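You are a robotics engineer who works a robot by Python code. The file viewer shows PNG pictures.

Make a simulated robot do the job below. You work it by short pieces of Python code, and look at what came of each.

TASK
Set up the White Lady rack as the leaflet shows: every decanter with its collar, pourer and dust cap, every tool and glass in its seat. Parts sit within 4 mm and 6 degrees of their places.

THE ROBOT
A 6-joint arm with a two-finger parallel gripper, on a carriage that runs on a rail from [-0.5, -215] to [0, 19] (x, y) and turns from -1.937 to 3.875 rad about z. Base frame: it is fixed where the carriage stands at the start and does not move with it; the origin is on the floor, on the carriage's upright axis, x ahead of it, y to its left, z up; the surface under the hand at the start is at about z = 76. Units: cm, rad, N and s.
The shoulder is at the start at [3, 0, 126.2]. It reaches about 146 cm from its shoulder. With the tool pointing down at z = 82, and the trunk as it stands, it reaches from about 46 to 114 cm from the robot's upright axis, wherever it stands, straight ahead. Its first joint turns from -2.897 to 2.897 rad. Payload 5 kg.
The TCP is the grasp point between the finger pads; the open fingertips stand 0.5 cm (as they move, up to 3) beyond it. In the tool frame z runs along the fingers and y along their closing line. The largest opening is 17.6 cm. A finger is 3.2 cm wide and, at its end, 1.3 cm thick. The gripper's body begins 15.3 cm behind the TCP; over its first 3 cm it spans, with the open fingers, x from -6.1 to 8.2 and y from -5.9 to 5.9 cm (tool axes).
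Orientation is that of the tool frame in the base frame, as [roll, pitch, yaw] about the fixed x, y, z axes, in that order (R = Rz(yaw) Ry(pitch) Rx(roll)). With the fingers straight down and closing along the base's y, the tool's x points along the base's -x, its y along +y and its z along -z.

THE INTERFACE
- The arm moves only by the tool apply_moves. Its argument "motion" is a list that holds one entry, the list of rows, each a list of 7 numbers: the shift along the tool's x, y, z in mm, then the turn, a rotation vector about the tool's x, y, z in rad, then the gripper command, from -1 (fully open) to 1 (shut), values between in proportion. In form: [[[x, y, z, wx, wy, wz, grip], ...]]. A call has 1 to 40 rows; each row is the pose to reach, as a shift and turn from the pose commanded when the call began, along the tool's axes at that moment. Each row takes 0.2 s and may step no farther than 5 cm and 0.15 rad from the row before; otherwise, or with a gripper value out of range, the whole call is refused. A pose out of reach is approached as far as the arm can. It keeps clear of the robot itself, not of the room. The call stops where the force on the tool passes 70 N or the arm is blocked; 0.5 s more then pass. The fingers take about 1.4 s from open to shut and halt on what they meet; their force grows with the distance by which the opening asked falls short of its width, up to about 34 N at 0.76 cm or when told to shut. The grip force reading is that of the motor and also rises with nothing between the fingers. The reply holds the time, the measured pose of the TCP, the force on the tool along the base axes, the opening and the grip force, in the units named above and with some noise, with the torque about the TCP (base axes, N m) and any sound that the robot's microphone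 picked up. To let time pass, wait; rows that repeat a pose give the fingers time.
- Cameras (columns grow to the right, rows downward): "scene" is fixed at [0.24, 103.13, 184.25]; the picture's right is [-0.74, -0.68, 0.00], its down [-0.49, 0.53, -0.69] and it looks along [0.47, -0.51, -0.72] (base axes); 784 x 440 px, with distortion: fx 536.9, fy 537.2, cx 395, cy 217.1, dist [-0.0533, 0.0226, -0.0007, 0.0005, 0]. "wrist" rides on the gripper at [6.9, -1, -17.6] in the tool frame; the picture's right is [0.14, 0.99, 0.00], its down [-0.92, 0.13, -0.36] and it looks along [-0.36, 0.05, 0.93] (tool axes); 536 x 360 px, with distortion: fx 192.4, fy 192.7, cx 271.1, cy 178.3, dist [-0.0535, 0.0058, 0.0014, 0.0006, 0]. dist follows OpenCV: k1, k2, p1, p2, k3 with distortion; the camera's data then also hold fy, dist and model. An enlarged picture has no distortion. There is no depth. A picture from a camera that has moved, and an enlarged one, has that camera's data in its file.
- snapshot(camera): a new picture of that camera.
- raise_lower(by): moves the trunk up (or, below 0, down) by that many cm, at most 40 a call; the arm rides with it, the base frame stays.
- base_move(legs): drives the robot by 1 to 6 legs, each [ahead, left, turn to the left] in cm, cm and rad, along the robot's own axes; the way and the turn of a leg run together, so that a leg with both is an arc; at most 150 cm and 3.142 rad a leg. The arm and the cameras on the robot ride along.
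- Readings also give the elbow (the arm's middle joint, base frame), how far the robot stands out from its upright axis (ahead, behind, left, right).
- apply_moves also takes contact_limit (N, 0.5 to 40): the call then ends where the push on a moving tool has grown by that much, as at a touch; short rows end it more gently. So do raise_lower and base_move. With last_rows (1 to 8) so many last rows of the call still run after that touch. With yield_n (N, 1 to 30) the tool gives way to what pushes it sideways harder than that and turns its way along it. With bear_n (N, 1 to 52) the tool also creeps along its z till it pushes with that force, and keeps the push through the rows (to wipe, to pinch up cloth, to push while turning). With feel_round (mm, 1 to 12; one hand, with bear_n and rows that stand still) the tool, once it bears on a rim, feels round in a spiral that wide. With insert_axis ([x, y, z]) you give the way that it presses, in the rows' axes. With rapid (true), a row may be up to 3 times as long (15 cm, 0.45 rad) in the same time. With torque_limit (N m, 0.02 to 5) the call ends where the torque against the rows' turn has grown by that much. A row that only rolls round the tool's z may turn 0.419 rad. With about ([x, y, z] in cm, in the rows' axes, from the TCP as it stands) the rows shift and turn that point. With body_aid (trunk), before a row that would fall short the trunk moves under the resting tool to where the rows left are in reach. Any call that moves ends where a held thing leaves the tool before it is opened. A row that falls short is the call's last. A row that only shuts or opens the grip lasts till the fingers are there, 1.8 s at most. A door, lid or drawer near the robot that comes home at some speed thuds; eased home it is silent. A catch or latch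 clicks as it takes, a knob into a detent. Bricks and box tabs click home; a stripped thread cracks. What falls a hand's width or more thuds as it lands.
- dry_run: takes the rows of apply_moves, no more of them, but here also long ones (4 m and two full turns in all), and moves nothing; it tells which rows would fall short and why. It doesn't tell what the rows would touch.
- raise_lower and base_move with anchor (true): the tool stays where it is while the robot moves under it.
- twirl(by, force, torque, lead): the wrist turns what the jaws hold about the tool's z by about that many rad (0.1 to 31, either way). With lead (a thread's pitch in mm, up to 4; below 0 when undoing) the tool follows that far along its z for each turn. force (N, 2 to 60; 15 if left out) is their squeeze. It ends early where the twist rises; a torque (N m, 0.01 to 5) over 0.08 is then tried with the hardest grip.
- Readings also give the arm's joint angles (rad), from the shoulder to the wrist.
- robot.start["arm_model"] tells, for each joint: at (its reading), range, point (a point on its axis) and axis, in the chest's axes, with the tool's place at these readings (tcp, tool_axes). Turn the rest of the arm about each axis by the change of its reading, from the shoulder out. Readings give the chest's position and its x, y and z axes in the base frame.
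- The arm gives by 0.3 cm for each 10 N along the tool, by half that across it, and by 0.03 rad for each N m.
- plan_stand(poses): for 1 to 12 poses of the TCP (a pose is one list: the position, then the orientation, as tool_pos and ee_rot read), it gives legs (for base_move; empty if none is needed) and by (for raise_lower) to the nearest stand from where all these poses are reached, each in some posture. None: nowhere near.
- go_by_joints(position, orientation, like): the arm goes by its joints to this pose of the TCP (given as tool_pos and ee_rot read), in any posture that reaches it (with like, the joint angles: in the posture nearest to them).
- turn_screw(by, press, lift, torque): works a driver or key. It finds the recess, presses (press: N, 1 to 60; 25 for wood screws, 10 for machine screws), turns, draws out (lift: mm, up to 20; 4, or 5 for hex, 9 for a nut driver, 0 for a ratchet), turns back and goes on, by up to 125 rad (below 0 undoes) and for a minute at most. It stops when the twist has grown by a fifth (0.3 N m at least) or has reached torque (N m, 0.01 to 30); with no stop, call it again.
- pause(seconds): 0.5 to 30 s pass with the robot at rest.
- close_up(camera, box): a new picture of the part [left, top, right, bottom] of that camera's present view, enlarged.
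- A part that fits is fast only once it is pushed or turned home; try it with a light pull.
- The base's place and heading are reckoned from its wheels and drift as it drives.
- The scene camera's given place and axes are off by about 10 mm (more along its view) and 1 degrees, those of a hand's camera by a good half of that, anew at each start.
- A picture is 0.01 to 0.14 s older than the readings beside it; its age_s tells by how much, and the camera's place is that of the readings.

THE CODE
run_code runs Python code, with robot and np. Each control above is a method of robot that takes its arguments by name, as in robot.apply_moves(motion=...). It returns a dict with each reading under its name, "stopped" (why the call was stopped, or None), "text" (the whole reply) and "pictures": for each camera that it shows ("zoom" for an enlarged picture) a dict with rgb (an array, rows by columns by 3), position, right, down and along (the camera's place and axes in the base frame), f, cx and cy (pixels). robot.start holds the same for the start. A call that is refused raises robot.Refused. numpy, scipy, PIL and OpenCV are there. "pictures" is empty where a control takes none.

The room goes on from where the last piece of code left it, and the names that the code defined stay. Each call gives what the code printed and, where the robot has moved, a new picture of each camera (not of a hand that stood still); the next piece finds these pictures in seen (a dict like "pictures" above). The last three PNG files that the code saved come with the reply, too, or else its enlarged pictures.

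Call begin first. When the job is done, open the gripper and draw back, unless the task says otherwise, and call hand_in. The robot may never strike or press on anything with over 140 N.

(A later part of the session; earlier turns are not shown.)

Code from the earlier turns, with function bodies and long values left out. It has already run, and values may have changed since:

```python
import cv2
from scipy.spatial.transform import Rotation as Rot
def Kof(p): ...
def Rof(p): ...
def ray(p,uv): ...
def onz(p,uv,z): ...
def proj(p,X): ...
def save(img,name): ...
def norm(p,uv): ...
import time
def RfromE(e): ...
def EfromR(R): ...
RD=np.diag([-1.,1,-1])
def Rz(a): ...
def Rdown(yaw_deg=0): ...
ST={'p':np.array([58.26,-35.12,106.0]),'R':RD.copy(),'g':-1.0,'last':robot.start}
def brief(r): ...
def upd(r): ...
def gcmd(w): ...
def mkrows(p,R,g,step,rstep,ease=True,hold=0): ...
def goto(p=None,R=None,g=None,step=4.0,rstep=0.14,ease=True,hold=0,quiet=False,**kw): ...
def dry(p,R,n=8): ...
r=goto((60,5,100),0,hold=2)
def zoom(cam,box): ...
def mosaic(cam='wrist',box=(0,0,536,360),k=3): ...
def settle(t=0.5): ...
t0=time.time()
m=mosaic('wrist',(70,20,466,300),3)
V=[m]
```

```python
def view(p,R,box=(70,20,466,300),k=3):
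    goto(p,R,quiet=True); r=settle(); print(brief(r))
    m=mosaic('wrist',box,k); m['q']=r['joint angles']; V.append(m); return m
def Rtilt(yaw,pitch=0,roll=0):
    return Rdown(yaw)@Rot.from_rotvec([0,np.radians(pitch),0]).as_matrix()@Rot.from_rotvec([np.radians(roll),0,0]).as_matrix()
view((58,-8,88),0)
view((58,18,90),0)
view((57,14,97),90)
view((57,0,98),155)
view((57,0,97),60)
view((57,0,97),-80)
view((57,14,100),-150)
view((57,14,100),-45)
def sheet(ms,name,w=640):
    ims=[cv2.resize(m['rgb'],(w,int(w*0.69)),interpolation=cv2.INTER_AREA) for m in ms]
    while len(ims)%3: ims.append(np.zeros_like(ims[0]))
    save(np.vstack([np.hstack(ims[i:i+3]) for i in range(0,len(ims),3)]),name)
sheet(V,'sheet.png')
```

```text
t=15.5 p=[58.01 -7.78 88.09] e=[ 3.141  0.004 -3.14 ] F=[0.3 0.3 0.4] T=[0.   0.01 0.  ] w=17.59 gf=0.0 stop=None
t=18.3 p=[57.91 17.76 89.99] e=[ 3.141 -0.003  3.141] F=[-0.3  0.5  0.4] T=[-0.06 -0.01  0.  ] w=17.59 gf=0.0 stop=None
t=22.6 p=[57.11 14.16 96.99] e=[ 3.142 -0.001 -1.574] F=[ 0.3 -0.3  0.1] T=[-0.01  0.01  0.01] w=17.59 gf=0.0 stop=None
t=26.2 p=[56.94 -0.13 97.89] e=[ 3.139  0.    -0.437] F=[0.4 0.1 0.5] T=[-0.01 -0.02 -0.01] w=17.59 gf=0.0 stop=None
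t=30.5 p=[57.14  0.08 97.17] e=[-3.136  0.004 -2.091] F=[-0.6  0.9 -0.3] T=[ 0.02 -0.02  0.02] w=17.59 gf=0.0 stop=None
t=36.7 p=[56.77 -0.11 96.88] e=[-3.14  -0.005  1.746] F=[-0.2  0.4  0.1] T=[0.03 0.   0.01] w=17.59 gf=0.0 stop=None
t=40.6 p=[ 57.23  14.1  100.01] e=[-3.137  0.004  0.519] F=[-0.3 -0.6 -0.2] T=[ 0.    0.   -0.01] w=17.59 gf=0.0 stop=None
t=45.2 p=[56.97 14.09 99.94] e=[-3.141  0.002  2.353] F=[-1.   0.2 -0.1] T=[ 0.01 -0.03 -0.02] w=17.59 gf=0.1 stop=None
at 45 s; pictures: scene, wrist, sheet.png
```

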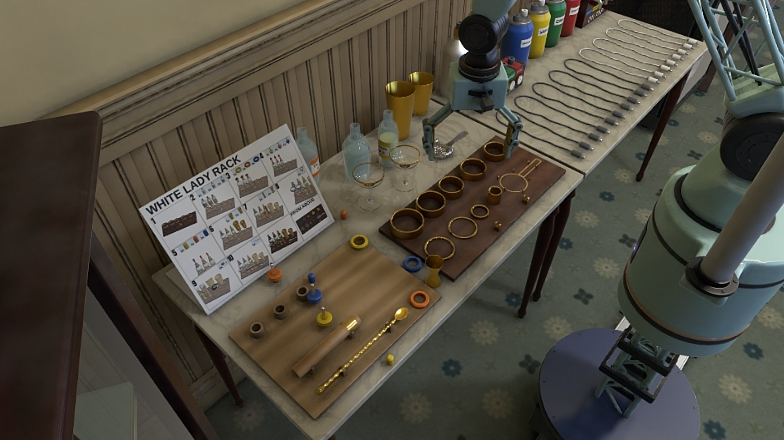

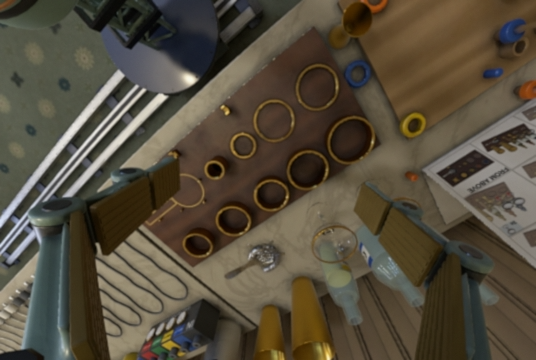

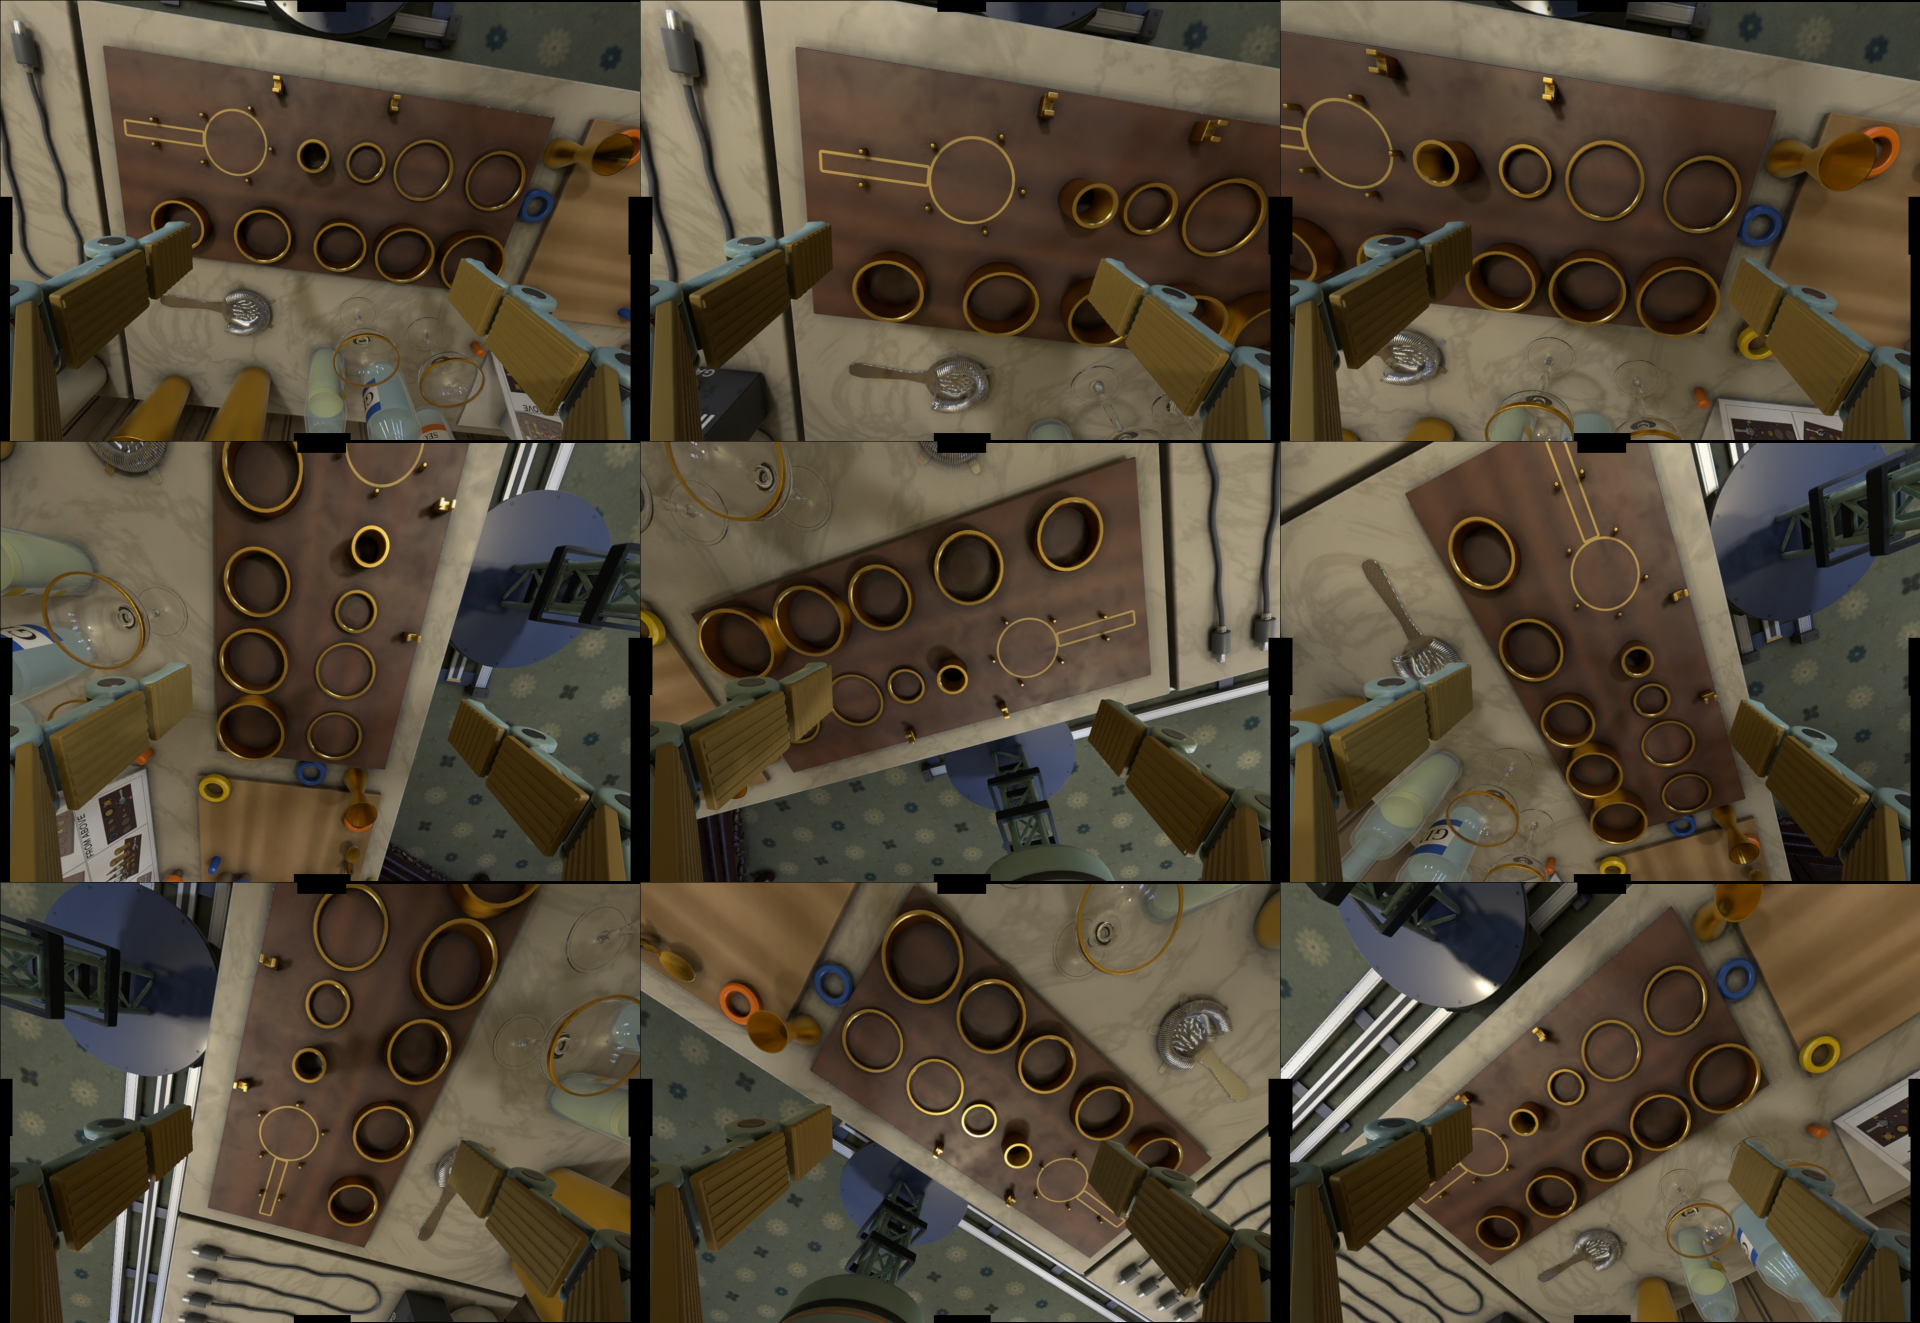

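```python
from scipy.optimize import least_squares
from scipy import ndimage as ndi
CAL={'wrist':np.zeros(6),'scene':np.zeros(6)}
def cal(p,c=None,ex=None):
    if c is None: c=CAL[p.get('cam','wrist')]
    q=dict(p); R=Rof(p).T
    U,_,Vt=np.linalg.svd(R); R=U@Vt
    pos=np.array(p['position'],float)+R@c[:3]; R=R@Rot.from_rotvec(c[3:6]).as_matrix()
    if ex is not None:
        pos=pos+ex[:3]; R=Rot.from_rotvec(ex[3:]).as_matrix()@R
    q['position']=pos;q['right'],q['down'],q['along']=R.T
    return q
def pj(p,X):
    Xc=(np.asarray(X,float)-p['position'])@Rof(p).T
    return np.stack([Xc[...,0]/Xc[...,2]*p['f']+p['cx'],Xc[...,1]/Xc[...,2]*p['f']+p['cy']],-1)
def rays(p,uv):
    uv=np.asarray(uv,float)
    v=np.stack([(uv[...,0]-p['cx'])/p['f'],(uv[...,1]-p['cy'])/p['f'],np.ones(uv.shape[:-1])],-1)@Rof(p)
    return v/np.linalg.norm(v,axis=-1,keepdims=True)
def bp(p,uv,z):
    v=rays(p,uv); return p['position']+v*((z-p['position'][2])/v[...,2])[...,None]
def ortho(p,z,x0,x1,y0,y1,s=20):
    # rows: x increasing downward, cols: y increasing right
    xs=np.arange(x0,x1,1/s);ys=np.arange(y0,y1,1/s)
    X=np.stack(list(np.meshgrid(xs,ys,indexing='ij'))+[np.full((len(xs),len(ys)),z)],-1)
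    uv=pj(p,X).astype(np.float32)
    return cv2.remap(p['rgb'],uv[...,0],uv[...,1],cv2.INTER_CUBIC)
m0=V[0]
init={'tinS':((358,455),80.3,(303,447)),'tinL':((528,478),80.3,(472,475)),'lemon':((683,499),80.3,(632,497)),'triple':((811,516),80.3,(754,514)),'gin':((950,535),80.3,(885,540)),'str':((473,288),77.2,(411,283)),'mud':((629,316),81.3,(600,315)),'jig':((734,328),78.2,(699,327)),'cA':((850,344),77.8,(793,343)),'cB':((995,365),77.8,(938,365))}
# triangulate z using view 2 and 3 by eye later; first show orthos
ims=[ortho(cal(v),77.3,42,74,-26,38,10) for v in V]
save(np.vstack([np.hstack(ims[i:i+3]) for i in range(0,9,3)]),'o.png')
RG={}
for k,(c,z,e) in init.items():
    C=bp(m0,np.array(c),z);Ee=bp(m0,np.array(e),z); RG[k]=np.array([C[0],C[1],z,np.linalg.norm(C-Ee)]);print(k,RG[k])
```

```text
tinS [ 66.35  -15.168  80.3     3.731]
tinL [66.372 -3.422 80.3    3.91 ]
lemon [66.394  7.564 80.3    3.617]
triple [66.388 16.837 80.3    4.089]
gin [66.422 27.133 80.3    4.655]
str [54.548 -8.479 77.2    4.149]
mud [54.707  2.334 81.3    1.782]
jig [54.61   9.26  78.2    2.349]
cA [54.553 17.352 77.8    3.896]
cB [54.527 27.618 77.8    3.927]
at 45 s; pictures: o.png
```

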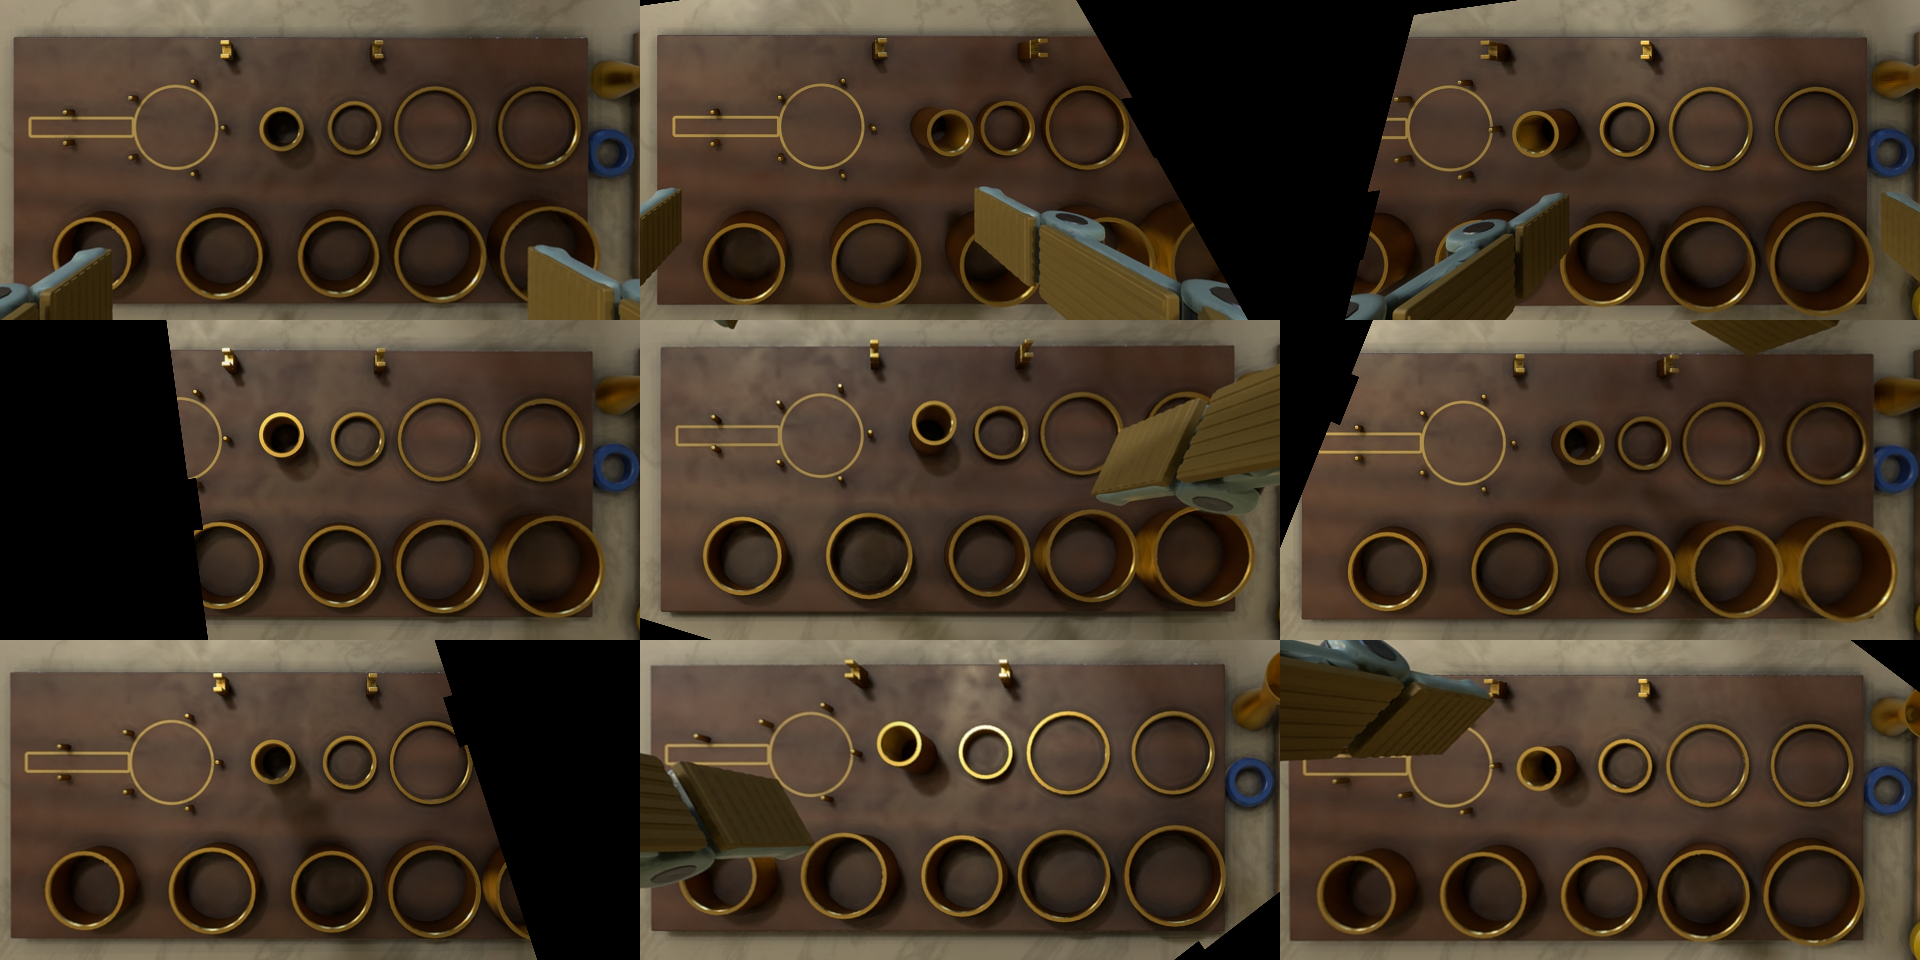

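```python
obs0={'str':{0:(176,127),1:(181,126),2:(170,128),4:(181,115),5:(183,123),6:(171,122),7:(171,114),8:(170,125)},
'jig':{0:(354,128),1:(367,128),2:(347,129),3:(358,119),4:(361,112),5:(364,123),6:(349,122),7:(345,112),8:(345,126)},
'tinL':{0:(219,255),1:(236,262),4:(229,236),5:(234,250),6:(212,250),7:(203,235),8:(203,254)},
'triple':{0:(440,255),2:(427,264),3:(442,245),4:(445,235),5:(457,251),7:(424,236),8:(423,254)}}
O=[(k,i,pj(cal(V[i],np.zeros(6)),np.array([42+v/10,-26+u/10,77.3]))) for k in obs0 for i,(u,v) in obs0[k].items()]
ks=list(obs0)
def res(x):
    c=x[:6];Pn=dict(zip(ks,x[6:].reshape(-1,3)))
    return np.r_[np.concatenate([pj(cal(V[i],c),Pn[k])-uv for k,i,uv in O]),c[:3]/0.5,c[3:]/0.01]
s=least_squares(res,np.r_[np.zeros(6),np.concatenate([RG[k][:3] for k in ks])])
print(s.x[:6],s.x[6:].reshape(-1,3),np.sqrt(np.mean(s.fun**2)))
CAL['wrist']=s.x[:6].copy()
dz={'tinS':s.x[14],'tinL':s.x[14],'lemon':s.x[14],'triple':s.x[14],'gin':s.x[14],'str':s.x[8],'mud':s.x[14]+1,'jig':s.x[11],'cA':s.x[8]+0.6,'cB':s.x[8]+0.6}
for k,(c,z,e) in init.items():
    C=bp(cal(m0),np.array(c),dz[k]);Ee=bp(cal(m0),np.array(e),dz[k]); RG[k]=np.array([C[0],C[1],dz[k],np.linalg.norm(C-Ee)])
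fm=np.zeros(m0['rgb'].shape[:2],np.uint8)
cv2.fillPoly(fm,[np.array([(0,555),(160,520),(160,470),(340,435),(395,440),(398,555),(310,630),(160,760),(130,892),(0,892)]),np.array([(920,510),(965,512),(1030,565),(1125,590),(1200,690),(1285,690),(1285,892),(1100,892),(965,700),(888,610)])],1)
def circ(c,n=72,r=None):
    a=np.linspace(0,2*np.pi,n,endpoint=False); r=c[3] if r is None else r
    return np.stack([c[0]+r*np.cos(a),c[1]+r*np.sin(a),np.full(n,c[2])],-1)
def samp(img,uv): return ndi.map_coordinates(img,[uv[...,1],uv[...,0]],order=1,cval=0)
def ridge(p,c,w=0.55,n=72,mask=None):
    im=p['rgb'].astype(np.float32); gimg=im[...,1]-0.6*im[...,2]
    dr=np.arange(-w,w+1e-6,0.02)
    X=np.stack([circ(c,n,c[3]+d) for d in dr],1); uv=pj(p,X)
    pr=samp(gimg,uv); ok=samp(im.sum(-1),uv).min(1)>3
    if mask is not None: ok&=samp(mask.astype(np.float32),uv).max(1)<0.1
    out=[]
    for j in np.where(ok)[0]:
        y=pr[j];i=y.argmax()
        if i<3 or i>len(y)-4: continue
        l=y[:i].min();r=y[i:].min()
        if y[i]-max(l,r)<12: continue
        a=i
        while a>0 and y[a]>(y[i]+l)/2:a-=1
        b=i
        while b<len(y)-1 and y[b]>(y[i]+r)/2:b+=1
        fa=a+((y[i]+l)/2-y[a])/(y[a+1]-y[a]); fb=b-((y[i]+r)/2-y[b])/(y[b-1]-y[b])
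        mid=(fa+fb)/2
        out.append([np.interp(mid,np.arange(len(dr)),uv[j,:,0]),np.interp(mid,np.arange(len(dr)),uv[j,:,1]),(fb-fa)*0.02])
    return np.array(out).reshape(-1,3)
ks=list(RG)
EX=np.zeros((len(V),6))
def bundle(sig_t,sig_r):
    global EX
    D={}
    for i,v in enumerate(V):
        q=cal(v,ex=EX[i])
        for k in ks:
            o=ridge(q,RG[k],mask=fm)
            if len(o)>20: D[i,k]=o
    nV=len(V)
    def res(x):
        c=x[:6];G=dict(zip(ks,x[6:6+4*len(ks)].reshape(-1,4)));ex=x[6+4*len(ks):].reshape(-1,6)
        Q=[cal(v,c,ex[i]) for i,v in enumerate(V)]
        out=[]
        for (i,k),o in D.items():
            X=bp(Q[i],o[:,:2],G[k][2]); out.append((np.linalg.norm(X[:,:2]-G[k][:2],axis=1)-G[k][3])/0.05)
        return np.r_[np.concatenate(out),c[:3]/0.5,c[3:]/0.01,(ex[:,:3]/sig_t).ravel(),(ex[:,3:]/sig_r).ravel()]
    s=least_squares(res,np.r_[CAL['wrist'],np.concatenate([RG[k] for k in ks]),EX.ravel()],loss='soft_l1',x_scale='jac',max_nfev=25)
    CAL['wrist']=s.x[:6].copy()
    for k,g in zip(ks,s.x[6:6+4*len(ks)].reshape(-1,4)): RG[k]=g.copy()
    EX=s.x[6+4*len(ks):].reshape(-1,6).copy()
    n=sum(len(o) for o in D.values())
    print('n',n,'med abs res cm',np.median(np.abs(s.fun[:n]))*0.05,'cal',CAL['wrist'])
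    return D
D=bundle(0.002,0.00005);D=bundle(0.002,0.00005)
for k in ks: print(k,RG[k],np.median(np.concatenate([o[:,2] for (i,kk),o in D.items() if kk==k])))
D=bundle(0.02,0.0006)
print(EX*[1,1,1,100,100,100])
for k in ks: print(k,RG[k])
```

```text
[ 0.018 -0.379 -0.067  0.002  0.     0.004] [[54.093 -7.976 78.349]
 [54.17   9.225 79.291]
 [65.687 -3.318 80.791]
 [65.795 16.672 80.704]] 1.2017514133440685
n 5337 med abs res cm 0.015250225625375258 cal [-0.049 -0.465 -0.05  -0.002  0.003  0.003]
n 5416 med abs res cm 0.015470797649372314 cal [-0.058 -0.62   0.265 -0.003  0.003  0.003]
tinS [ 65.657 -14.796  80.573   3.35 ] 0.38714591264724735
tinL [65.679 -3.305 80.574  3.703] 0.3868691399693489
lemon [65.702  7.478 80.76   3.454] 0.3919480863213539
triple [65.728 16.673 80.726  3.944] 0.41147040833719073
gin [65.751 26.67  80.696  4.331] 0.4110481226444245
str [54.091 -7.982 78.054  3.984] 0.28468119457364083
mud [54.112  2.405 81.996  1.739] 0.37234414473176003
jig [54.132  9.202 78.958  2.337] 0.37903410583734515
cA [54.147 16.979 78.584  3.755] 0.3685170170664787
cB [54.161 26.965 78.548  3.743] 0.38444978594779966
n 5414 med abs res cm 0.012245676105873349 cal [-0.042 -0.488 -0.058 -0.003  0.003  0.004]
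[[-0.091  0.012 -0.049  0.178  0.079 -0.018]
 [ 0.031  0.014 -0.048  0.188 -0.114  0.123]
 [-0.018 -0.004  0.045  0.046 -0.016 -0.148]
 [ 0.022  0.016  0.007  0.189 -0.315  0.213]
 [-0.009 -0.022  0.069  0.247 -0.05  -0.092]
 [ 0.007 -0.008  0.083  0.286 -0.285  0.029]
 [-0.034  0.022  0.016  0.264  0.137  0.058]
 [ 0.005 -0.004 -0.169  0.118 -0.246 -0.011]
 [ 0.025 -0.104 -0.063  0.072 -0.057 -0.074]]
tinS [ 65.638 -14.671  80.977   3.338]
tinL [65.673 -3.215 81.     3.692]
lemon [65.701  7.535 81.224  3.443]
triple [65.726 16.691 81.24   3.928]
gin [65.747 26.615 81.274  4.309]
str [54.116 -7.863 78.48   3.969]
mud [54.144  2.482 82.418  1.734]
jig [54.174  9.264 79.415  2.329]
cA [54.196 17.013 79.07   3.741]
cB [54.226 26.927 79.119  3.722]
at 45 s; pictures: none, as the robot has not moved
```

```python
view((57,5,95),Rtilt(0,21,0))
view((57,5,95),Rtilt(0,-21,0))
view((57,5,97),Rtilt(0,0,28))
view((57,5,97),Rtilt(0,0,-28))
view((62,5,108),Rtilt(0,0,0))
view((54,8,87),Rtilt(0,0,0))
sheet(V[9:],'sheet.png')
```

```text
t=48.1 p=[57.08  4.88 95.09] e=[-3.139 -0.367 -3.136] F=[0.6 0.3 0.3] T=[ 0.03 -0.01  0.  ] w=17.59 gf=0.0 stop=None
   >> ['out of reach, approached as far as the arm can: row 8 (row 8: joint 3 at its end (1 is at the shoulder); short by 0.2 cm and 0.052 rad)']
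t=51.0 p=[57.17  5.08 95.04] e=[-3.14   0.309  3.14 ] F=[0.  0.7 0. ] T=[-0.01 -0.01  0.  ] w=17.59 gf=0.2 stop=None
t=54.0 p=[56.87  4.92 96.91] e=[-2.656  0.004  3.14 ] F=[ 0.9 -0.5  0.7] T=[-0.01  0.    0.01] w=17.59 gf=0.1 stop=None
   >> ['out of reach, approached as far as the arm can: row 6 (row 6: joint 4 at its end (1 is at the shoulder); short by 0.1 cm and 0.105 rad)']
t=56.1 p=[56.98  5.07 97.02] e=[-3.09   0.005 -3.141] F=[-0.1  0.1  0.4] T=[ 0.03 -0.02  0.  ] w=17.59 gf=0.0 stop=None
   >> ['out of reach, approached as far as the arm can: row 3 (row 3: joint 4 at its end (1 is at the shoulder); short by 3.7 cm and 0.052 rad)']
t=57.7 p=[ 58.52   5.1  100.59] e=[-3.076  0.025 -3.139] F=[-0.2 -0.6 -0.9] T=[ 0.01 -0.03  0.  ] w=17.59 gf=0.1 stop=None
   >> ["out of reach, approached as far as the arm can: row 5 (row 5: the arm can't take that pose from this posture; short by 2.3 cm and 0.017 rad)"]
t=60.0 p=[55.    7.24 90.44] e=[-3.13  -0.001 -3.141] F=[0.3 0.4 0.8] T=[-0.02  0.   -0.01] w=17.59 gf=0.1 stop=None
at 60 s; pictures: scene, wrist, sheet.png
```

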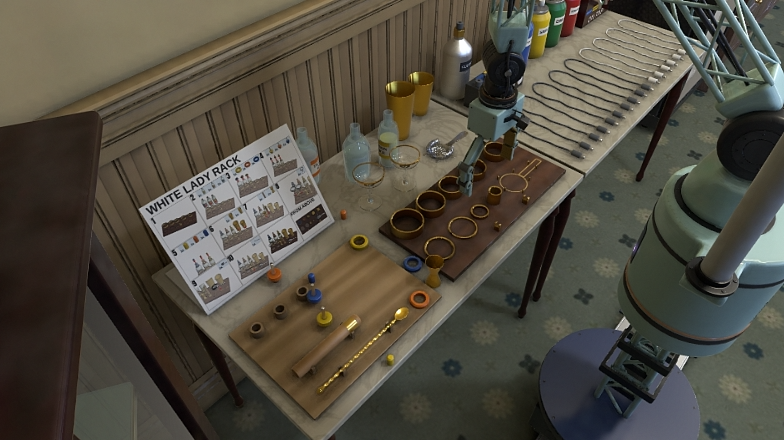

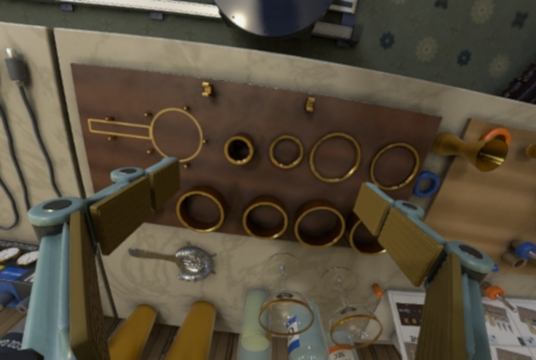

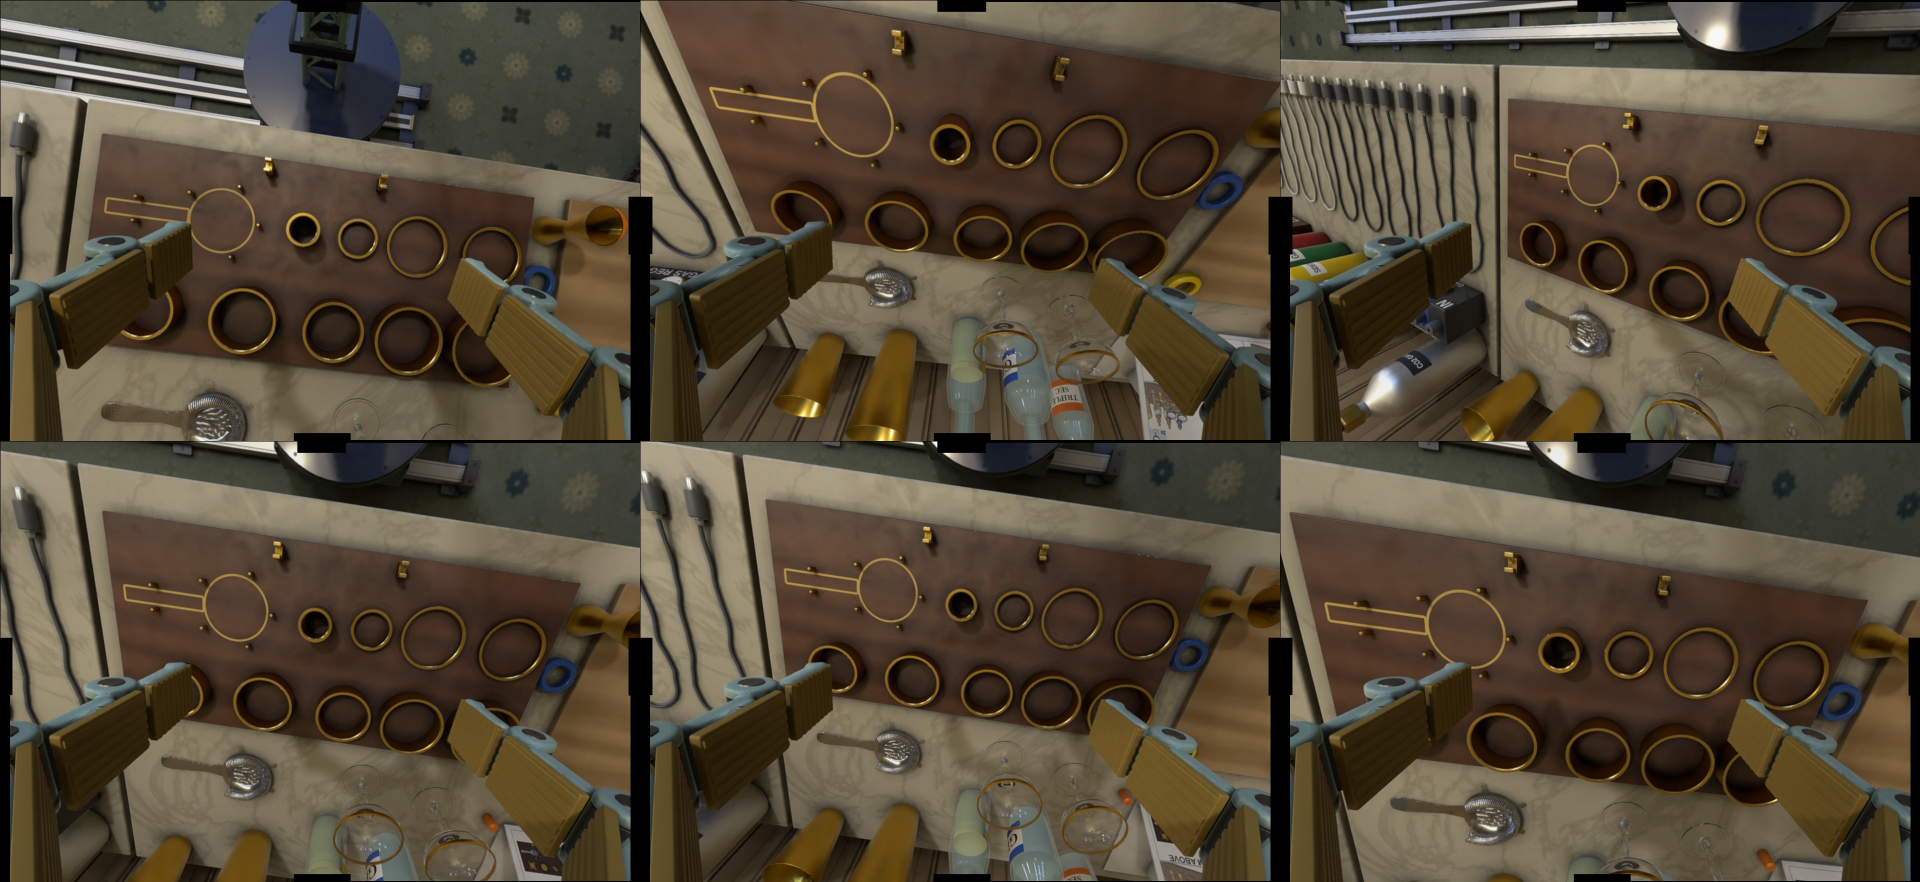

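```python
print(ST['last']['text'])
AM=robot.start['arm_model']; JI=[0,1,3,4,5,6]
def fk(q,chest=(-0.08,0.07,126.28),links=False):
    R=np.eye(3);t=np.zeros(3);L=[]
    for i in JI:
        a=np.array(AM['axis'][i],float);a/=np.linalg.norm(a);pt=np.array(AM['point'][i],float)
        L.append(R@pt+t+chest)
        Ri=Rot.from_rotvec(a*(q[i]-AM['at'][i])).as_matrix()
        t=R@(pt-Ri@pt)+t;R=R@Ri
    p=R@np.array(AM['tcp'])+t+chest; Rt=R@np.array(AM['tool_axes']).T
    return (p,Rt,L) if links else (p,Rt)
def ik(p,R,q0,chest=None):
    if chest is None: chest=ST['last']['chest position']
    def f(x):
        q=np.zeros(7);q[JI]=x;pp,RR=fk(q,chest)
        return np.r_[pp-p,30*Rot.from_matrix(RR@R.T).as_rotvec()]
    s=least_squares(f,np.array(q0,float)[JI],method='lm');q=np.zeros(7);q[JI]=s.x
    return q,np.linalg.norm(s.fun)
for v in V[1:]:
    p,R=fk(v['q']); print(np.array(v['q']),p-v['tp'],Rot.from_matrix(R@v['tR'].T).as_rotvec())
for p in [(47,8,82),(47,8,90),(50,5,85),(54,2,95),(54,2,110),(60,5,100),(66,7,100),(66,7,120),(98,-16,95),(98,-16,115),(54,67,82),(41,60,80),(47,37,85)]:
    print(p,*ik(np.array(p),RD,[0,0.57,0,2.07,0,0.5,0]))
```

```text
t: 60.0
tool_pos: [55.0, 7.24, 90.44]
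ee_rot: [-3.13, -0.001, -3.141]
wrist_force: [0.3, 0.4, 0.8]
mean force: [-0.01, 0.05, -0.29]
wrist_torque: [-0.02, 0.0, -0.01]
grip_width: 17.59
grip_force: 0.1
joint angles: [-0.145, 0.75, 0.0, 2.381, 2.485, -0.019, -2.339]
elbow: [50.29, 6.74, 170.73]
trunk travel left (down, up): [-22.9, 12.1]
robot x, y, heading: [-0.56, 0.02, -0.002]
stands out: [61.6, 24.7, 42.0, 238.1]
chest position: [-0.08, 0.07, 126.28]
chest axes: [[1.0, 0.0, 0.0], [0.0, 1.0, 0.0], [0.0, 0.0, 1.0]]
[ 0.141  0.801  0.     2.314  0.024  0.024 -0.168] [-0.035  0.046 -0.033] [-0.     0.002  0.002]
[-0.311  0.771  0.     2.269  0.031  0.103  0.279] [-0.098  0.057  0.103] [ 0.002 -0.001  0.002]
[-0.257  0.642  0.     2.309 -0.003  0.19  -1.307] [-0.173  0.078 -0.014] [ 0.001 -0.    -0.001]
[ 0.002  0.614  0.     2.349 -0.009  0.176 -2.697] [-0.052  0.031  0.1  ] [ 0.001 -0.004 -0.001]
[ 0.     0.63   0.     2.351  0.01   0.157 -1.061] [-0.237  0.034 -0.067] [0.001 0.003 0.001]
[0.002 0.634 0.    2.349 0.016 0.161 1.375] [0.042 0.149 0.031] [-0.002  0.     0.003]
[-0.253  0.592  0.     2.297  0.009  0.258  2.868] [-0.197  0.031 -0.058] [-0.001  0.    -0.001]
[-0.255  0.588  0.     2.306 -0.003  0.248  1.045] [-0.194 -0.015  0.091] [0.001 0.001 0.002]
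[-0.075  0.766  0.     2.082  0.04   0.658  0.035] [-0.035  0.065  0.054] [ 0.002 -0.002 -0.002]
[-0.115  0.679  0.     2.559  0.094 -0.407  0.026] [-0.106 -0.01   0.009] [ 0.    -0.002 -0.001]
[-0.363  0.717  0.     2.274  2.162 -0.555 -1.829] [-0.034  0.044  0.093] [-0.    -0.001 -0.002]
[-0.126  0.634  0.     2.344  2.838 -0.175 -2.719] [-0.202  0.081 -0.007] [-0.     0.002  0.002]
[-0.131  0.576  0.     2.314  2.857 -0.244 -2.733] [-0.011  0.022  0.055] [ 0.001 -0.001 -0.003]
[-0.145  0.75   0.     2.381  2.485 -0.019 -2.339] [-0.174  0.023  0.016] [-0.     0.002 -0.002]
(47, 8, 82) [-0.178  0.93   0.     2.52   0.    -0.309  0.178] 1.637434705113642e-14
(47, 8, 90) [-0.178  0.756  0.     2.546  0.    -0.16   0.178] 2.6942644834286565e-14
(50, 5, 85) [-0.104  0.859  0.     2.479 -0.    -0.197  0.105] 3.029769963960387e-14
(54, 2, 95) [-0.038  0.658  0.     2.412 -0.     0.07   0.038] 2.2456192747826766e-14
(54, 2, 110) [-0.038  0.384  0.     2.354 -0.     0.403  0.038] 3.594502676901047e-14
(60, 5, 100) [-0.086  0.599  0.     2.271 -0.     0.272  0.086] 2.015741533587761e-14
(66, 7, 100) [-0.11   0.641  0.     2.135 -0.     0.365  0.11 ] 3.2594721410644825e-14
(66, 7, 120) [-0.11   0.381  0.     2.018  0.     0.743  0.11 ] 2.5702959152081623e-14
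(98, -16, 95) [ 0.167  1.031  0.     1.258 -0.     0.853 -0.167] 2.0411796626192533e-14
(98, -16, 115) [ 0.167  0.863  0.     1.167  0.     1.111 -0.167] 1.885616212563725e-14
(54, 67, 82) [-0.919  1.046  0.     1.615  0.     0.48   0.919] 2.9546887527924994e-14
(41, 60, 80) [-1.005  0.987  0.     1.942  0.     0.212  1.005] 2.1500792849763813e-14
(47, 37, 85) [-0.698  0.86   0.     2.264  0.     0.018  0.698] 5.242950116911973e-14
at 60 s; pictures: none, as the robot has not moved
```

```python
q,_=ik(np.array([62,5,112.]),RD,[0,0.57,0,2.07,0,0.5,0]);print(q)
r=upd(robot.go_by_joints(position=[62,5,112],orientation=[np.pi,0,np.pi],like=[float(x) for x in q]));print(r['text'])
for ch in (104,112):
  print('chest',ch)
  for p in [(47,8,82),(47,8,90),(47,8,100),(54,2,82),(54,2,95),(54,2,110),(54,-8,81),(66,7,100),(66,7,120),(98,-16,90),(98,-16,115),(54,67,82),(41,60,80),(47,37,82),(92,38,92),(92,38,115)]:
    print(p,*ik(np.array(p),RD,[0,0.57,0,2.07,0,0.5,0],(-0.08,0.07,ch)))
```

```text
[-0.083  0.432  0.     2.171 -0.     0.538  0.083]
t: 65.9
tool_pos: [61.88, 5.05, 111.96]
ee_rot: [3.138, -0.002, -3.141]
wrist_force: [0.4, 0.1, -0.6]
wrist_torque: [0.02, 0.03, -0.02]
grip_width: 17.59
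grip_force: 0.0
joint angles: [-0.082, 0.431, 0.0, 2.171, 0.005, 0.539, 0.079]
elbow: [34.23, 2.67, 183.36]
trunk travel left (down, up): [-22.9, 12.1]
robot x, y, heading: [-0.56, 0.02, -0.002]
stands out: [68.1, 24.7, 42.0, 238.1]
chest position: [-0.05, 0.08, 126.27]
chest axes: [[1.0, 0.0, -0.0002], [0.0, 1.0, -0.0001], [0.0002, 0.0001, 1.0]]
chest 104
(47, 8, 82) [-0.178  0.443  0.     2.518  0.     0.181  0.178] 2.9796582495558887e-14
(47, 8, 90) [-0.178  0.286  0.     2.463  0.     0.392  0.178] 2.1470967004377766e-14
(47, 8, 100) [-0.178  0.125  0.     2.362 -0.     0.654  0.178] 2.295528278197771e-14
(54, 2, 82) [-0.038  0.484  0.     2.387  0.     0.271  0.038] 2.3807041164282004e-14
(54, 2, 95) [-0.038  0.272  0.     2.295 -0.     0.574  0.038] 2.822676584081166e-14
(54, 2, 110) [-0.038  0.1    0.     2.121  0.     0.921  0.038] 3.294831915785357e-14
(54, -8, 81) [ 0.157  0.506  0.     2.379  0.     0.257 -0.156] 1.3618592872765892e-14
(66, 7, 100) [-0.11   0.357  0.     1.996  0.     0.788  0.11 ] 4.071719808907169e-14
(66, 7, 120) [-0.11   0.213  0.     1.738 -0.     1.191  0.11 ] 2.6121948687692946e-14
(98, -16, 90) [ 0.167  0.881  0.     1.189  0.     1.071 -0.167] 3.483734842501101e-14
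(98, -16, 115) [ 0.167  0.787  0.     0.844  0.     1.51  -0.167] 3.028544063324379e-14
(54, 67, 82) [-0.919  0.783  0.     1.614 -0.     0.744  0.919] 3.513691270430752e-14
(41, 60, 80) [-1.005  0.672  0.     1.956 -0.     0.514  1.005] 5.052113964536283e-14
(47, 37, 82) [-0.698  0.531  0.     2.252  0.     0.359  0.698] 2.94890823807527e-14
(92, 38, 92) [-0.403  0.874  0.     1.159 -0.     1.109  0.403] 5.96627784669553e-14
(92, 38, 115) [-0.403  0.797  0.     0.824 -0.     1.52   0.403] 3.8850974227131073e-14
chest 112
(47, 8, 82) [-0.178  0.616  0.     2.545 -0.    -0.02   0.178] 3.554133373951175e-14
(47, 8, 90) [-0.178  0.443  0.     2.518  0.     0.181  0.178] 2.9796582495558887e-14
(47, 8, 100) [-0.178  0.251  0.     2.446 -0.     0.445  0.178] 1.6261772859256225e-14
(54, 2, 82) [-0.038  0.634  0.     2.411  0.     0.097  0.038] 1.77531189048476e-14
(54, 2, 95) [-0.038  0.396  0.     2.359 -0.     0.386  0.038] 1.5742159517824906e-14
(54, 2, 110) [-0.038  0.181  0.     2.222 -0.     0.738  0.038] 1.637143198565247e-14
(54, -8, 81) [ 0.157  0.655  0.     2.399 -0.     0.087 -0.156] 1.431912272298094e-14
(66, 7, 100) [-0.11   0.446  0.     2.065 -0.     0.63   0.11 ] 3.4939236951629914e-14
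(66, 7, 120) [-0.11   0.256  0.     1.856  0.     1.029  0.11 ] 8.270952127793589e-15
(98, -16, 90) [ 0.167  0.944  0.     1.235  0.     0.963 -0.167] 3.2946838036545965e-14
(98, -16, 115) [ 0.167  0.796  0.     0.997 -0.     1.349 -0.167] 3.668886300955722e-14
(54, 67, 82) [-0.919  0.871  0.     1.633 -0.     0.638  0.919] 3.3499623088924315e-14
(41, 60, 80) [-1.005  0.779  0.     1.97  -0.     0.392  1.005] 1.7752195703472047e-14
(47, 37, 82) [-0.698  0.663  0.     2.274  0.     0.205  0.698] 3.654466478240738e-14
(92, 38, 92) [-0.403  0.933  0.     1.212  0.     0.997  0.403] 3.3180986502590846e-14
(92, 38, 115) [-0.403  0.804  0.     0.98  -0.     1.358  0.403] 2.87057904930663e-14
at 66 s; pictures: scene, wrist
```

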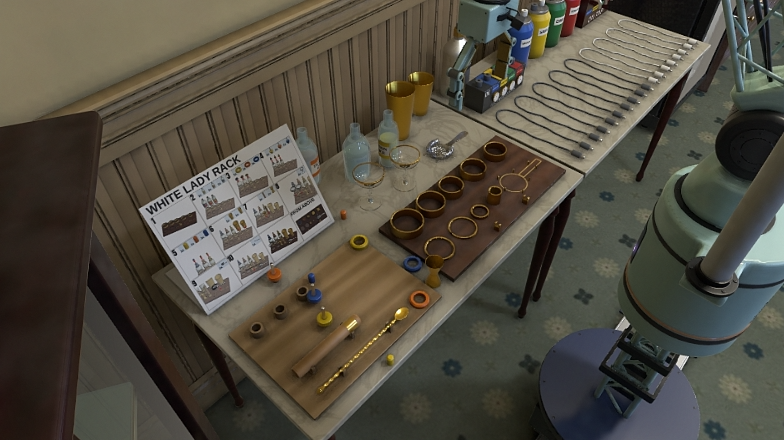

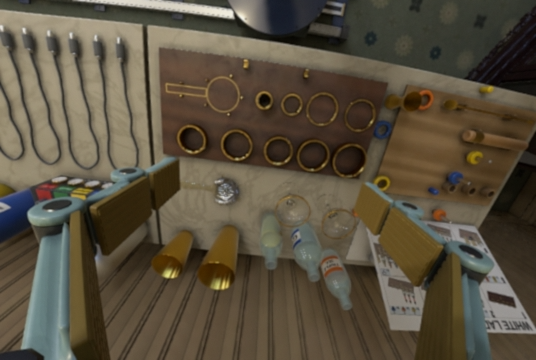

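```python
r=upd(robot.raise_lower(by=-21,anchor=True));print(r['text'])
def safe(p,R):
    # follow the straight path with my IK; report the worst joint margins
    if np.isscalar(R): R=Rdown(R)
    q=np.array(ST['last']['joint angles']);w=Rot.from_matrix(ST['R'].T@R).as_rotvec();Q=[]
    for a in np.linspace(0,1,13)[1:]:
        q,e=ik(ST['p']+(np.array(p)-ST['p'])*a,ST['R']@Rot.from_rotvec(w*a).as_matrix(),q);Q.append(q)
        if e>0.01: return False,'reach'
    Q=np.array(Q);rg=np.array(AM['range'])
    mg=np.minimum(Q-rg[:,0],rg[:,1]-Q)[:,JI].min(0)
    ok=mg.min()>0.02 and Q[:,5].min()>0.08
    return ok,(mg,Q[:,5].min(),Q[-1])
for p,R in [((60,5,97),Rtilt(0,0,-25)),((62,5,95),Rtilt(0,-21,0)),((62,5,95),Rtilt(0,0,25))]:
    print(safe(p,R))
```

```text
t: 69.6
tool_pos: [62.07, 5.01, 112.06]
ee_rot: [3.14, 0.0, -3.141]
wrist_force: [0.0, -0.6, -0.2]
wrist_torque: [0.02, 0.0, -0.02]
grip_width: 17.59
grip_force: 0.1
joint angles: [-0.084, 0.206, 0.0, 1.957, 0.002, 0.979, 0.082]
elbow: [20.49, 1.54, 167.93]
trunk travel left (down, up): [-1.9, 33.1]
robot x, y, heading: [-0.56, 0.02, -0.002]
stands out: [68.1, 24.7, 42.0, 238.1]
chest position: [-0.12, -0.03, 105.23]
chest axes: [[1.0, 0.0, 0.0001], [0.0, 1.0, 0.0], [-0.0001, 0.0, 1.0]]
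(np.True_, (array([2.706, 1.681, 0.386, 2.217, 1.058, 2.333]), np.float64(0.7672428353008365), array([ 0.157,  0.378,  0.   ,  2.18 ,  0.645,  0.767, -0.669])))
(np.True_, (array([2.756, 1.67 , 0.168, 2.475, 1.095, 2.517]), np.float64(0.10060546925368487), array([-0.106,  0.286,  0.   ,  2.398, -0.388,  0.101,  0.485])))
(np.True_, (array([2.55 , 1.61 , 0.462, 2.281, 1.053, 2.238]), np.float64(0.8205242632023295), array([-0.313,  0.449,  0.   ,  2.104, -0.582,  0.821,  0.764])))
at 70 s; pictures: scene, wrist
```

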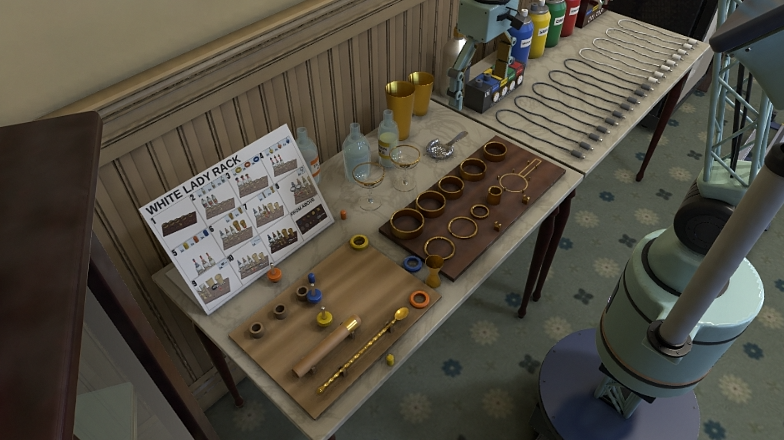

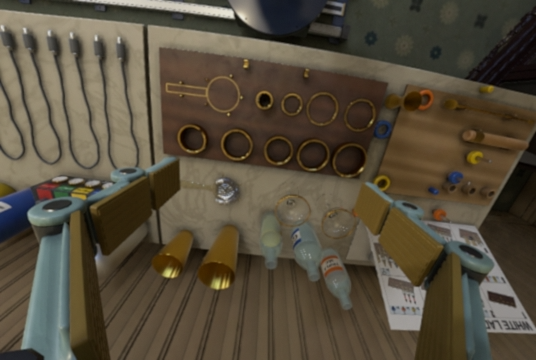

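```python
_goto=goto
def goto(p=None,R=None,g=None,check=True,**kw):
    if check:
        pp=ST['p'] if p is None else np.array(p,float); RR=ST['R'] if R is None else (Rdown(R) if np.isscalar(R) else R)
        if np.linalg.norm(pp-ST['p'])>3 or Rot.from_matrix(ST['R'].T@RR).magnitude()>0.1:
            ok,info=safe(pp,RR)
            if not ok: raise RuntimeError('unsafe path %s'%(info,))
    return _goto(p,R,g,**kw)
view((60,5,108),0)
view((60,5,96),Rtilt(0,0,-25))
view((60,5,96),Rtilt(0,0,25))
view((60,5,94),Rtilt(0,25,0))
view((60,20,90),0)
view((60,-6,90),0)
view((57,5,94),-90)
view((57,5,94),0)
view((57,5,94),90)
view((60,5,100),0)
EX=np.vstack([EX,np.zeros((len(V)-len(EX),6))])
D=bundle(0.02,0.0006);D=bundle(0.02,0.0006)
for v,e in zip(V,EX):
    if 'q' in v:
        p,R=fk(v['q']); print(e*[1,1,1,100,100,100],(Rot.from_matrix(R@v['tR'].T).as_rotvec()*100),v['tp'])
for k in ks: print(k,RG[k])
```

```text
t=70.9 p=[ 59.99   4.98 107.96] e=[ 3.14  -0.002 -3.141] F=[0.1 0.  0.2] T=[0.04 0.01 0.  ] w=17.59 gf=0.0 stop=None
t=72.8 p=[60.17  4.93 95.84] e=[ 2.712  0.003 -3.141] F=[-0.5 -0.2 -1.4] T=[-0.01 -0.04  0.01] w=17.59 gf=0.0 stop=None
t=75.7 p=[59.75  5.04 96.22] e=[-2.706 -0.001  3.14 ] F=[-0.3 -0.8  0.8] T=[-0.02  0.02  0.02] w=17.59 gf=0.2 stop=None
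t=78.0 p=[60.04  4.99 93.73] e=[ 3.139 -0.437 -3.139] F=[ 0.6  0.  -0.4] T=[-0.03  0.01 -0.02] w=17.60 gf=0.0 stop=None
t=80.0 p=[60.   20.01 90.22] e=[ 3.141  0.    -3.139] F=[-0.7 -0.8 -0.9] T=[ 0.   -0.02 -0.03] w=17.60 gf=0.1 stop=None
t=82.9 p=[59.82 -6.14 89.88] e=[ 3.14  -0.003  3.135] F=[ 0.6 -0.3 -0.4] T=[ 0.04 -0.04 -0.06] w=17.60 gf=0.1 stop=None
t=87.1 p=[56.95  5.07 94.17] e=[3.135 0.003 1.573] F=[-0.3 -0.1  0.6] T=[0.01 0.   0.  ] w=17.60 gf=0.1 stop=None
t=91.3 p=[57.06  5.11 93.96] e=[ 3.137 -0.004 -3.141] F=[-0.3  0.  -0.7] T=[ 0.01 -0.03  0.02] w=17.60 gf=0.1 stop=None
t=95.7 p=[57.02  4.92 93.97] e=[-3.138 -0.003 -1.57 ] F=[-0.7  0.7  0.1] T=[-0.02 -0.02 -0.01] w=17.60 gf=0.1 stop=None
t=99.8 p=[60.13  4.95 99.96] e=[-3.14   0.002 -3.139] F=[-0.3  0.   0. ] T=[-0.03  0.02 -0.01] w=17.60 gf=0.0 stop=None
n 14487 med abs res cm 0.01132941496797013 cal [-0.066 -0.773  0.629 -0.007  0.008  0.004]
n 14781 med abs res cm 0.01116804138282701 cal [-0.068 -0.777  0.633 -0.007  0.008  0.004]
[ 0.122  0.055 -0.098  0.047 -0.092  0.164] [-0.037  0.151  0.151] [58.01 -7.78 88.09]
[-0.005  0.009  0.104 -0.012 -0.024 -0.109] [ 0.198 -0.057  0.185] [57.91 17.76 89.99]
[ 0.016  0.014  0.041  0.278 -1.08   0.224] [ 0.056 -0.015 -0.055] [57.11 14.16 96.99]
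[-0.005 -0.044  0.089  0.946 -0.842 -0.108] [ 0.077 -0.352 -0.063] [56.94 -0.13 97.89]
[ 0.015 -0.002  0.048  0.151 -0.9    0.04 ] [0.087 0.341 0.065] [57.14  0.08 97.17]
[-0.026  0.017  0.036  0.811  0.287  0.06 ] [-0.207  0.01   0.29 ] [56.77 -0.11 96.88]
[-0.001 -0.023 -0.067  1.045 -0.552 -0.017] [-0.118  0.022 -0.1  ] [ 57.23  14.1  100.01]
[-0.011 -0.106 -0.01   0.287  0.111 -0.076] [0.098 0.137 0.16 ] [56.97 14.09 99.94]
[ 0.092 -0.121 -0.066  0.013 -0.066  0.246] [ 0.156 -0.202 -0.242] [57.08  4.88 95.09]
[-0.     0.008 -0.057 -0.006 -0.134 -0.079] [ 0.038 -0.197 -0.115] [57.17  5.08 95.04]
[ 0.007  0.001  0.001  0.141 -0.304 -0.171] [-0.001 -0.139 -0.219] [56.87  4.92 96.91]
[-0.02   0.104 -0.051  0.139  0.034  0.136] [-0.045  0.215  0.232] [56.98  5.07 97.02]
[-0.02  -0.027  0.014 -0.042 -0.009 -0.073] [ 0.061 -0.08  -0.32 ] [ 58.52   5.1  100.59]
[ 0.02   0.005 -0.015  0.047 -0.039 -0.032] [-0.043  0.177 -0.157] [55.    7.24 90.44]
[-0.124 -0.036 -0.045 -0.065  0.123 -0.139] [ 0.049  0.077 -0.041] [ 59.99   4.98 107.96]
[ 0.023 -0.059  0.044  0.109 -0.118  0.247] [-0.07  -0.045  0.272] [60.17  4.93 95.84]
[-0.    -0.152  0.012 -0.003 -0.039 -0.094] [-0.026  0.034  0.193] [59.75  5.04 96.22]
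[-0.019 -0.002  0.059  0.292  0.061  0.391] [-0.141 -0.17   0.025] [60.04  4.99 93.73]
[ 0.02  -0.006  0.143 -0.026 -0.165 -0.078] [-0.078  0.055  0.151] [60.   20.01 90.22]
[ 0.111  0.058  0.01   0.129 -0.049  0.095] [-0.013 -0.257  0.205] [59.82 -6.14 89.88]
[ 0.011 -0.002  0.156  0.889  0.004  0.01 ] [-0.112  0.072 -0.164] [56.95  5.07 94.17]
[-0.104  0.08  -0.019  0.034  0.023  0.047] [-0.126 -0.011 -0.144] [57.06  5.11 93.96]
[ 0.021  0.009 -0.029  0.311 -0.789  0.026] [-0.039  0.083 -0.152] [57.02  4.92 93.97]
[-0.078  0.033 -0.09   0.083  0.074 -0.105] [-0.04   0.241 -0.021] [60.13  4.95 99.96]
tinS [ 65.79  -14.527  80.232   3.334]
tinL [65.804 -3.082 80.276  3.691]
lemon [65.815  7.672 80.533  3.443]
triple [65.818 16.828 80.591  3.934]
gin [65.82  26.761 80.656  4.317]
str [54.27  -7.743 77.702  3.967]
mud [54.259  2.591 81.659  1.732]
jig [54.283  9.381 78.694  2.328]
cA [54.287 17.134 78.365  3.743]
cB [54.294 27.063 78.447  3.728]
at 100 s; pictures: scene, wrist, 322_zoom.png, 323_zoom.png, 324_zoom.png
```

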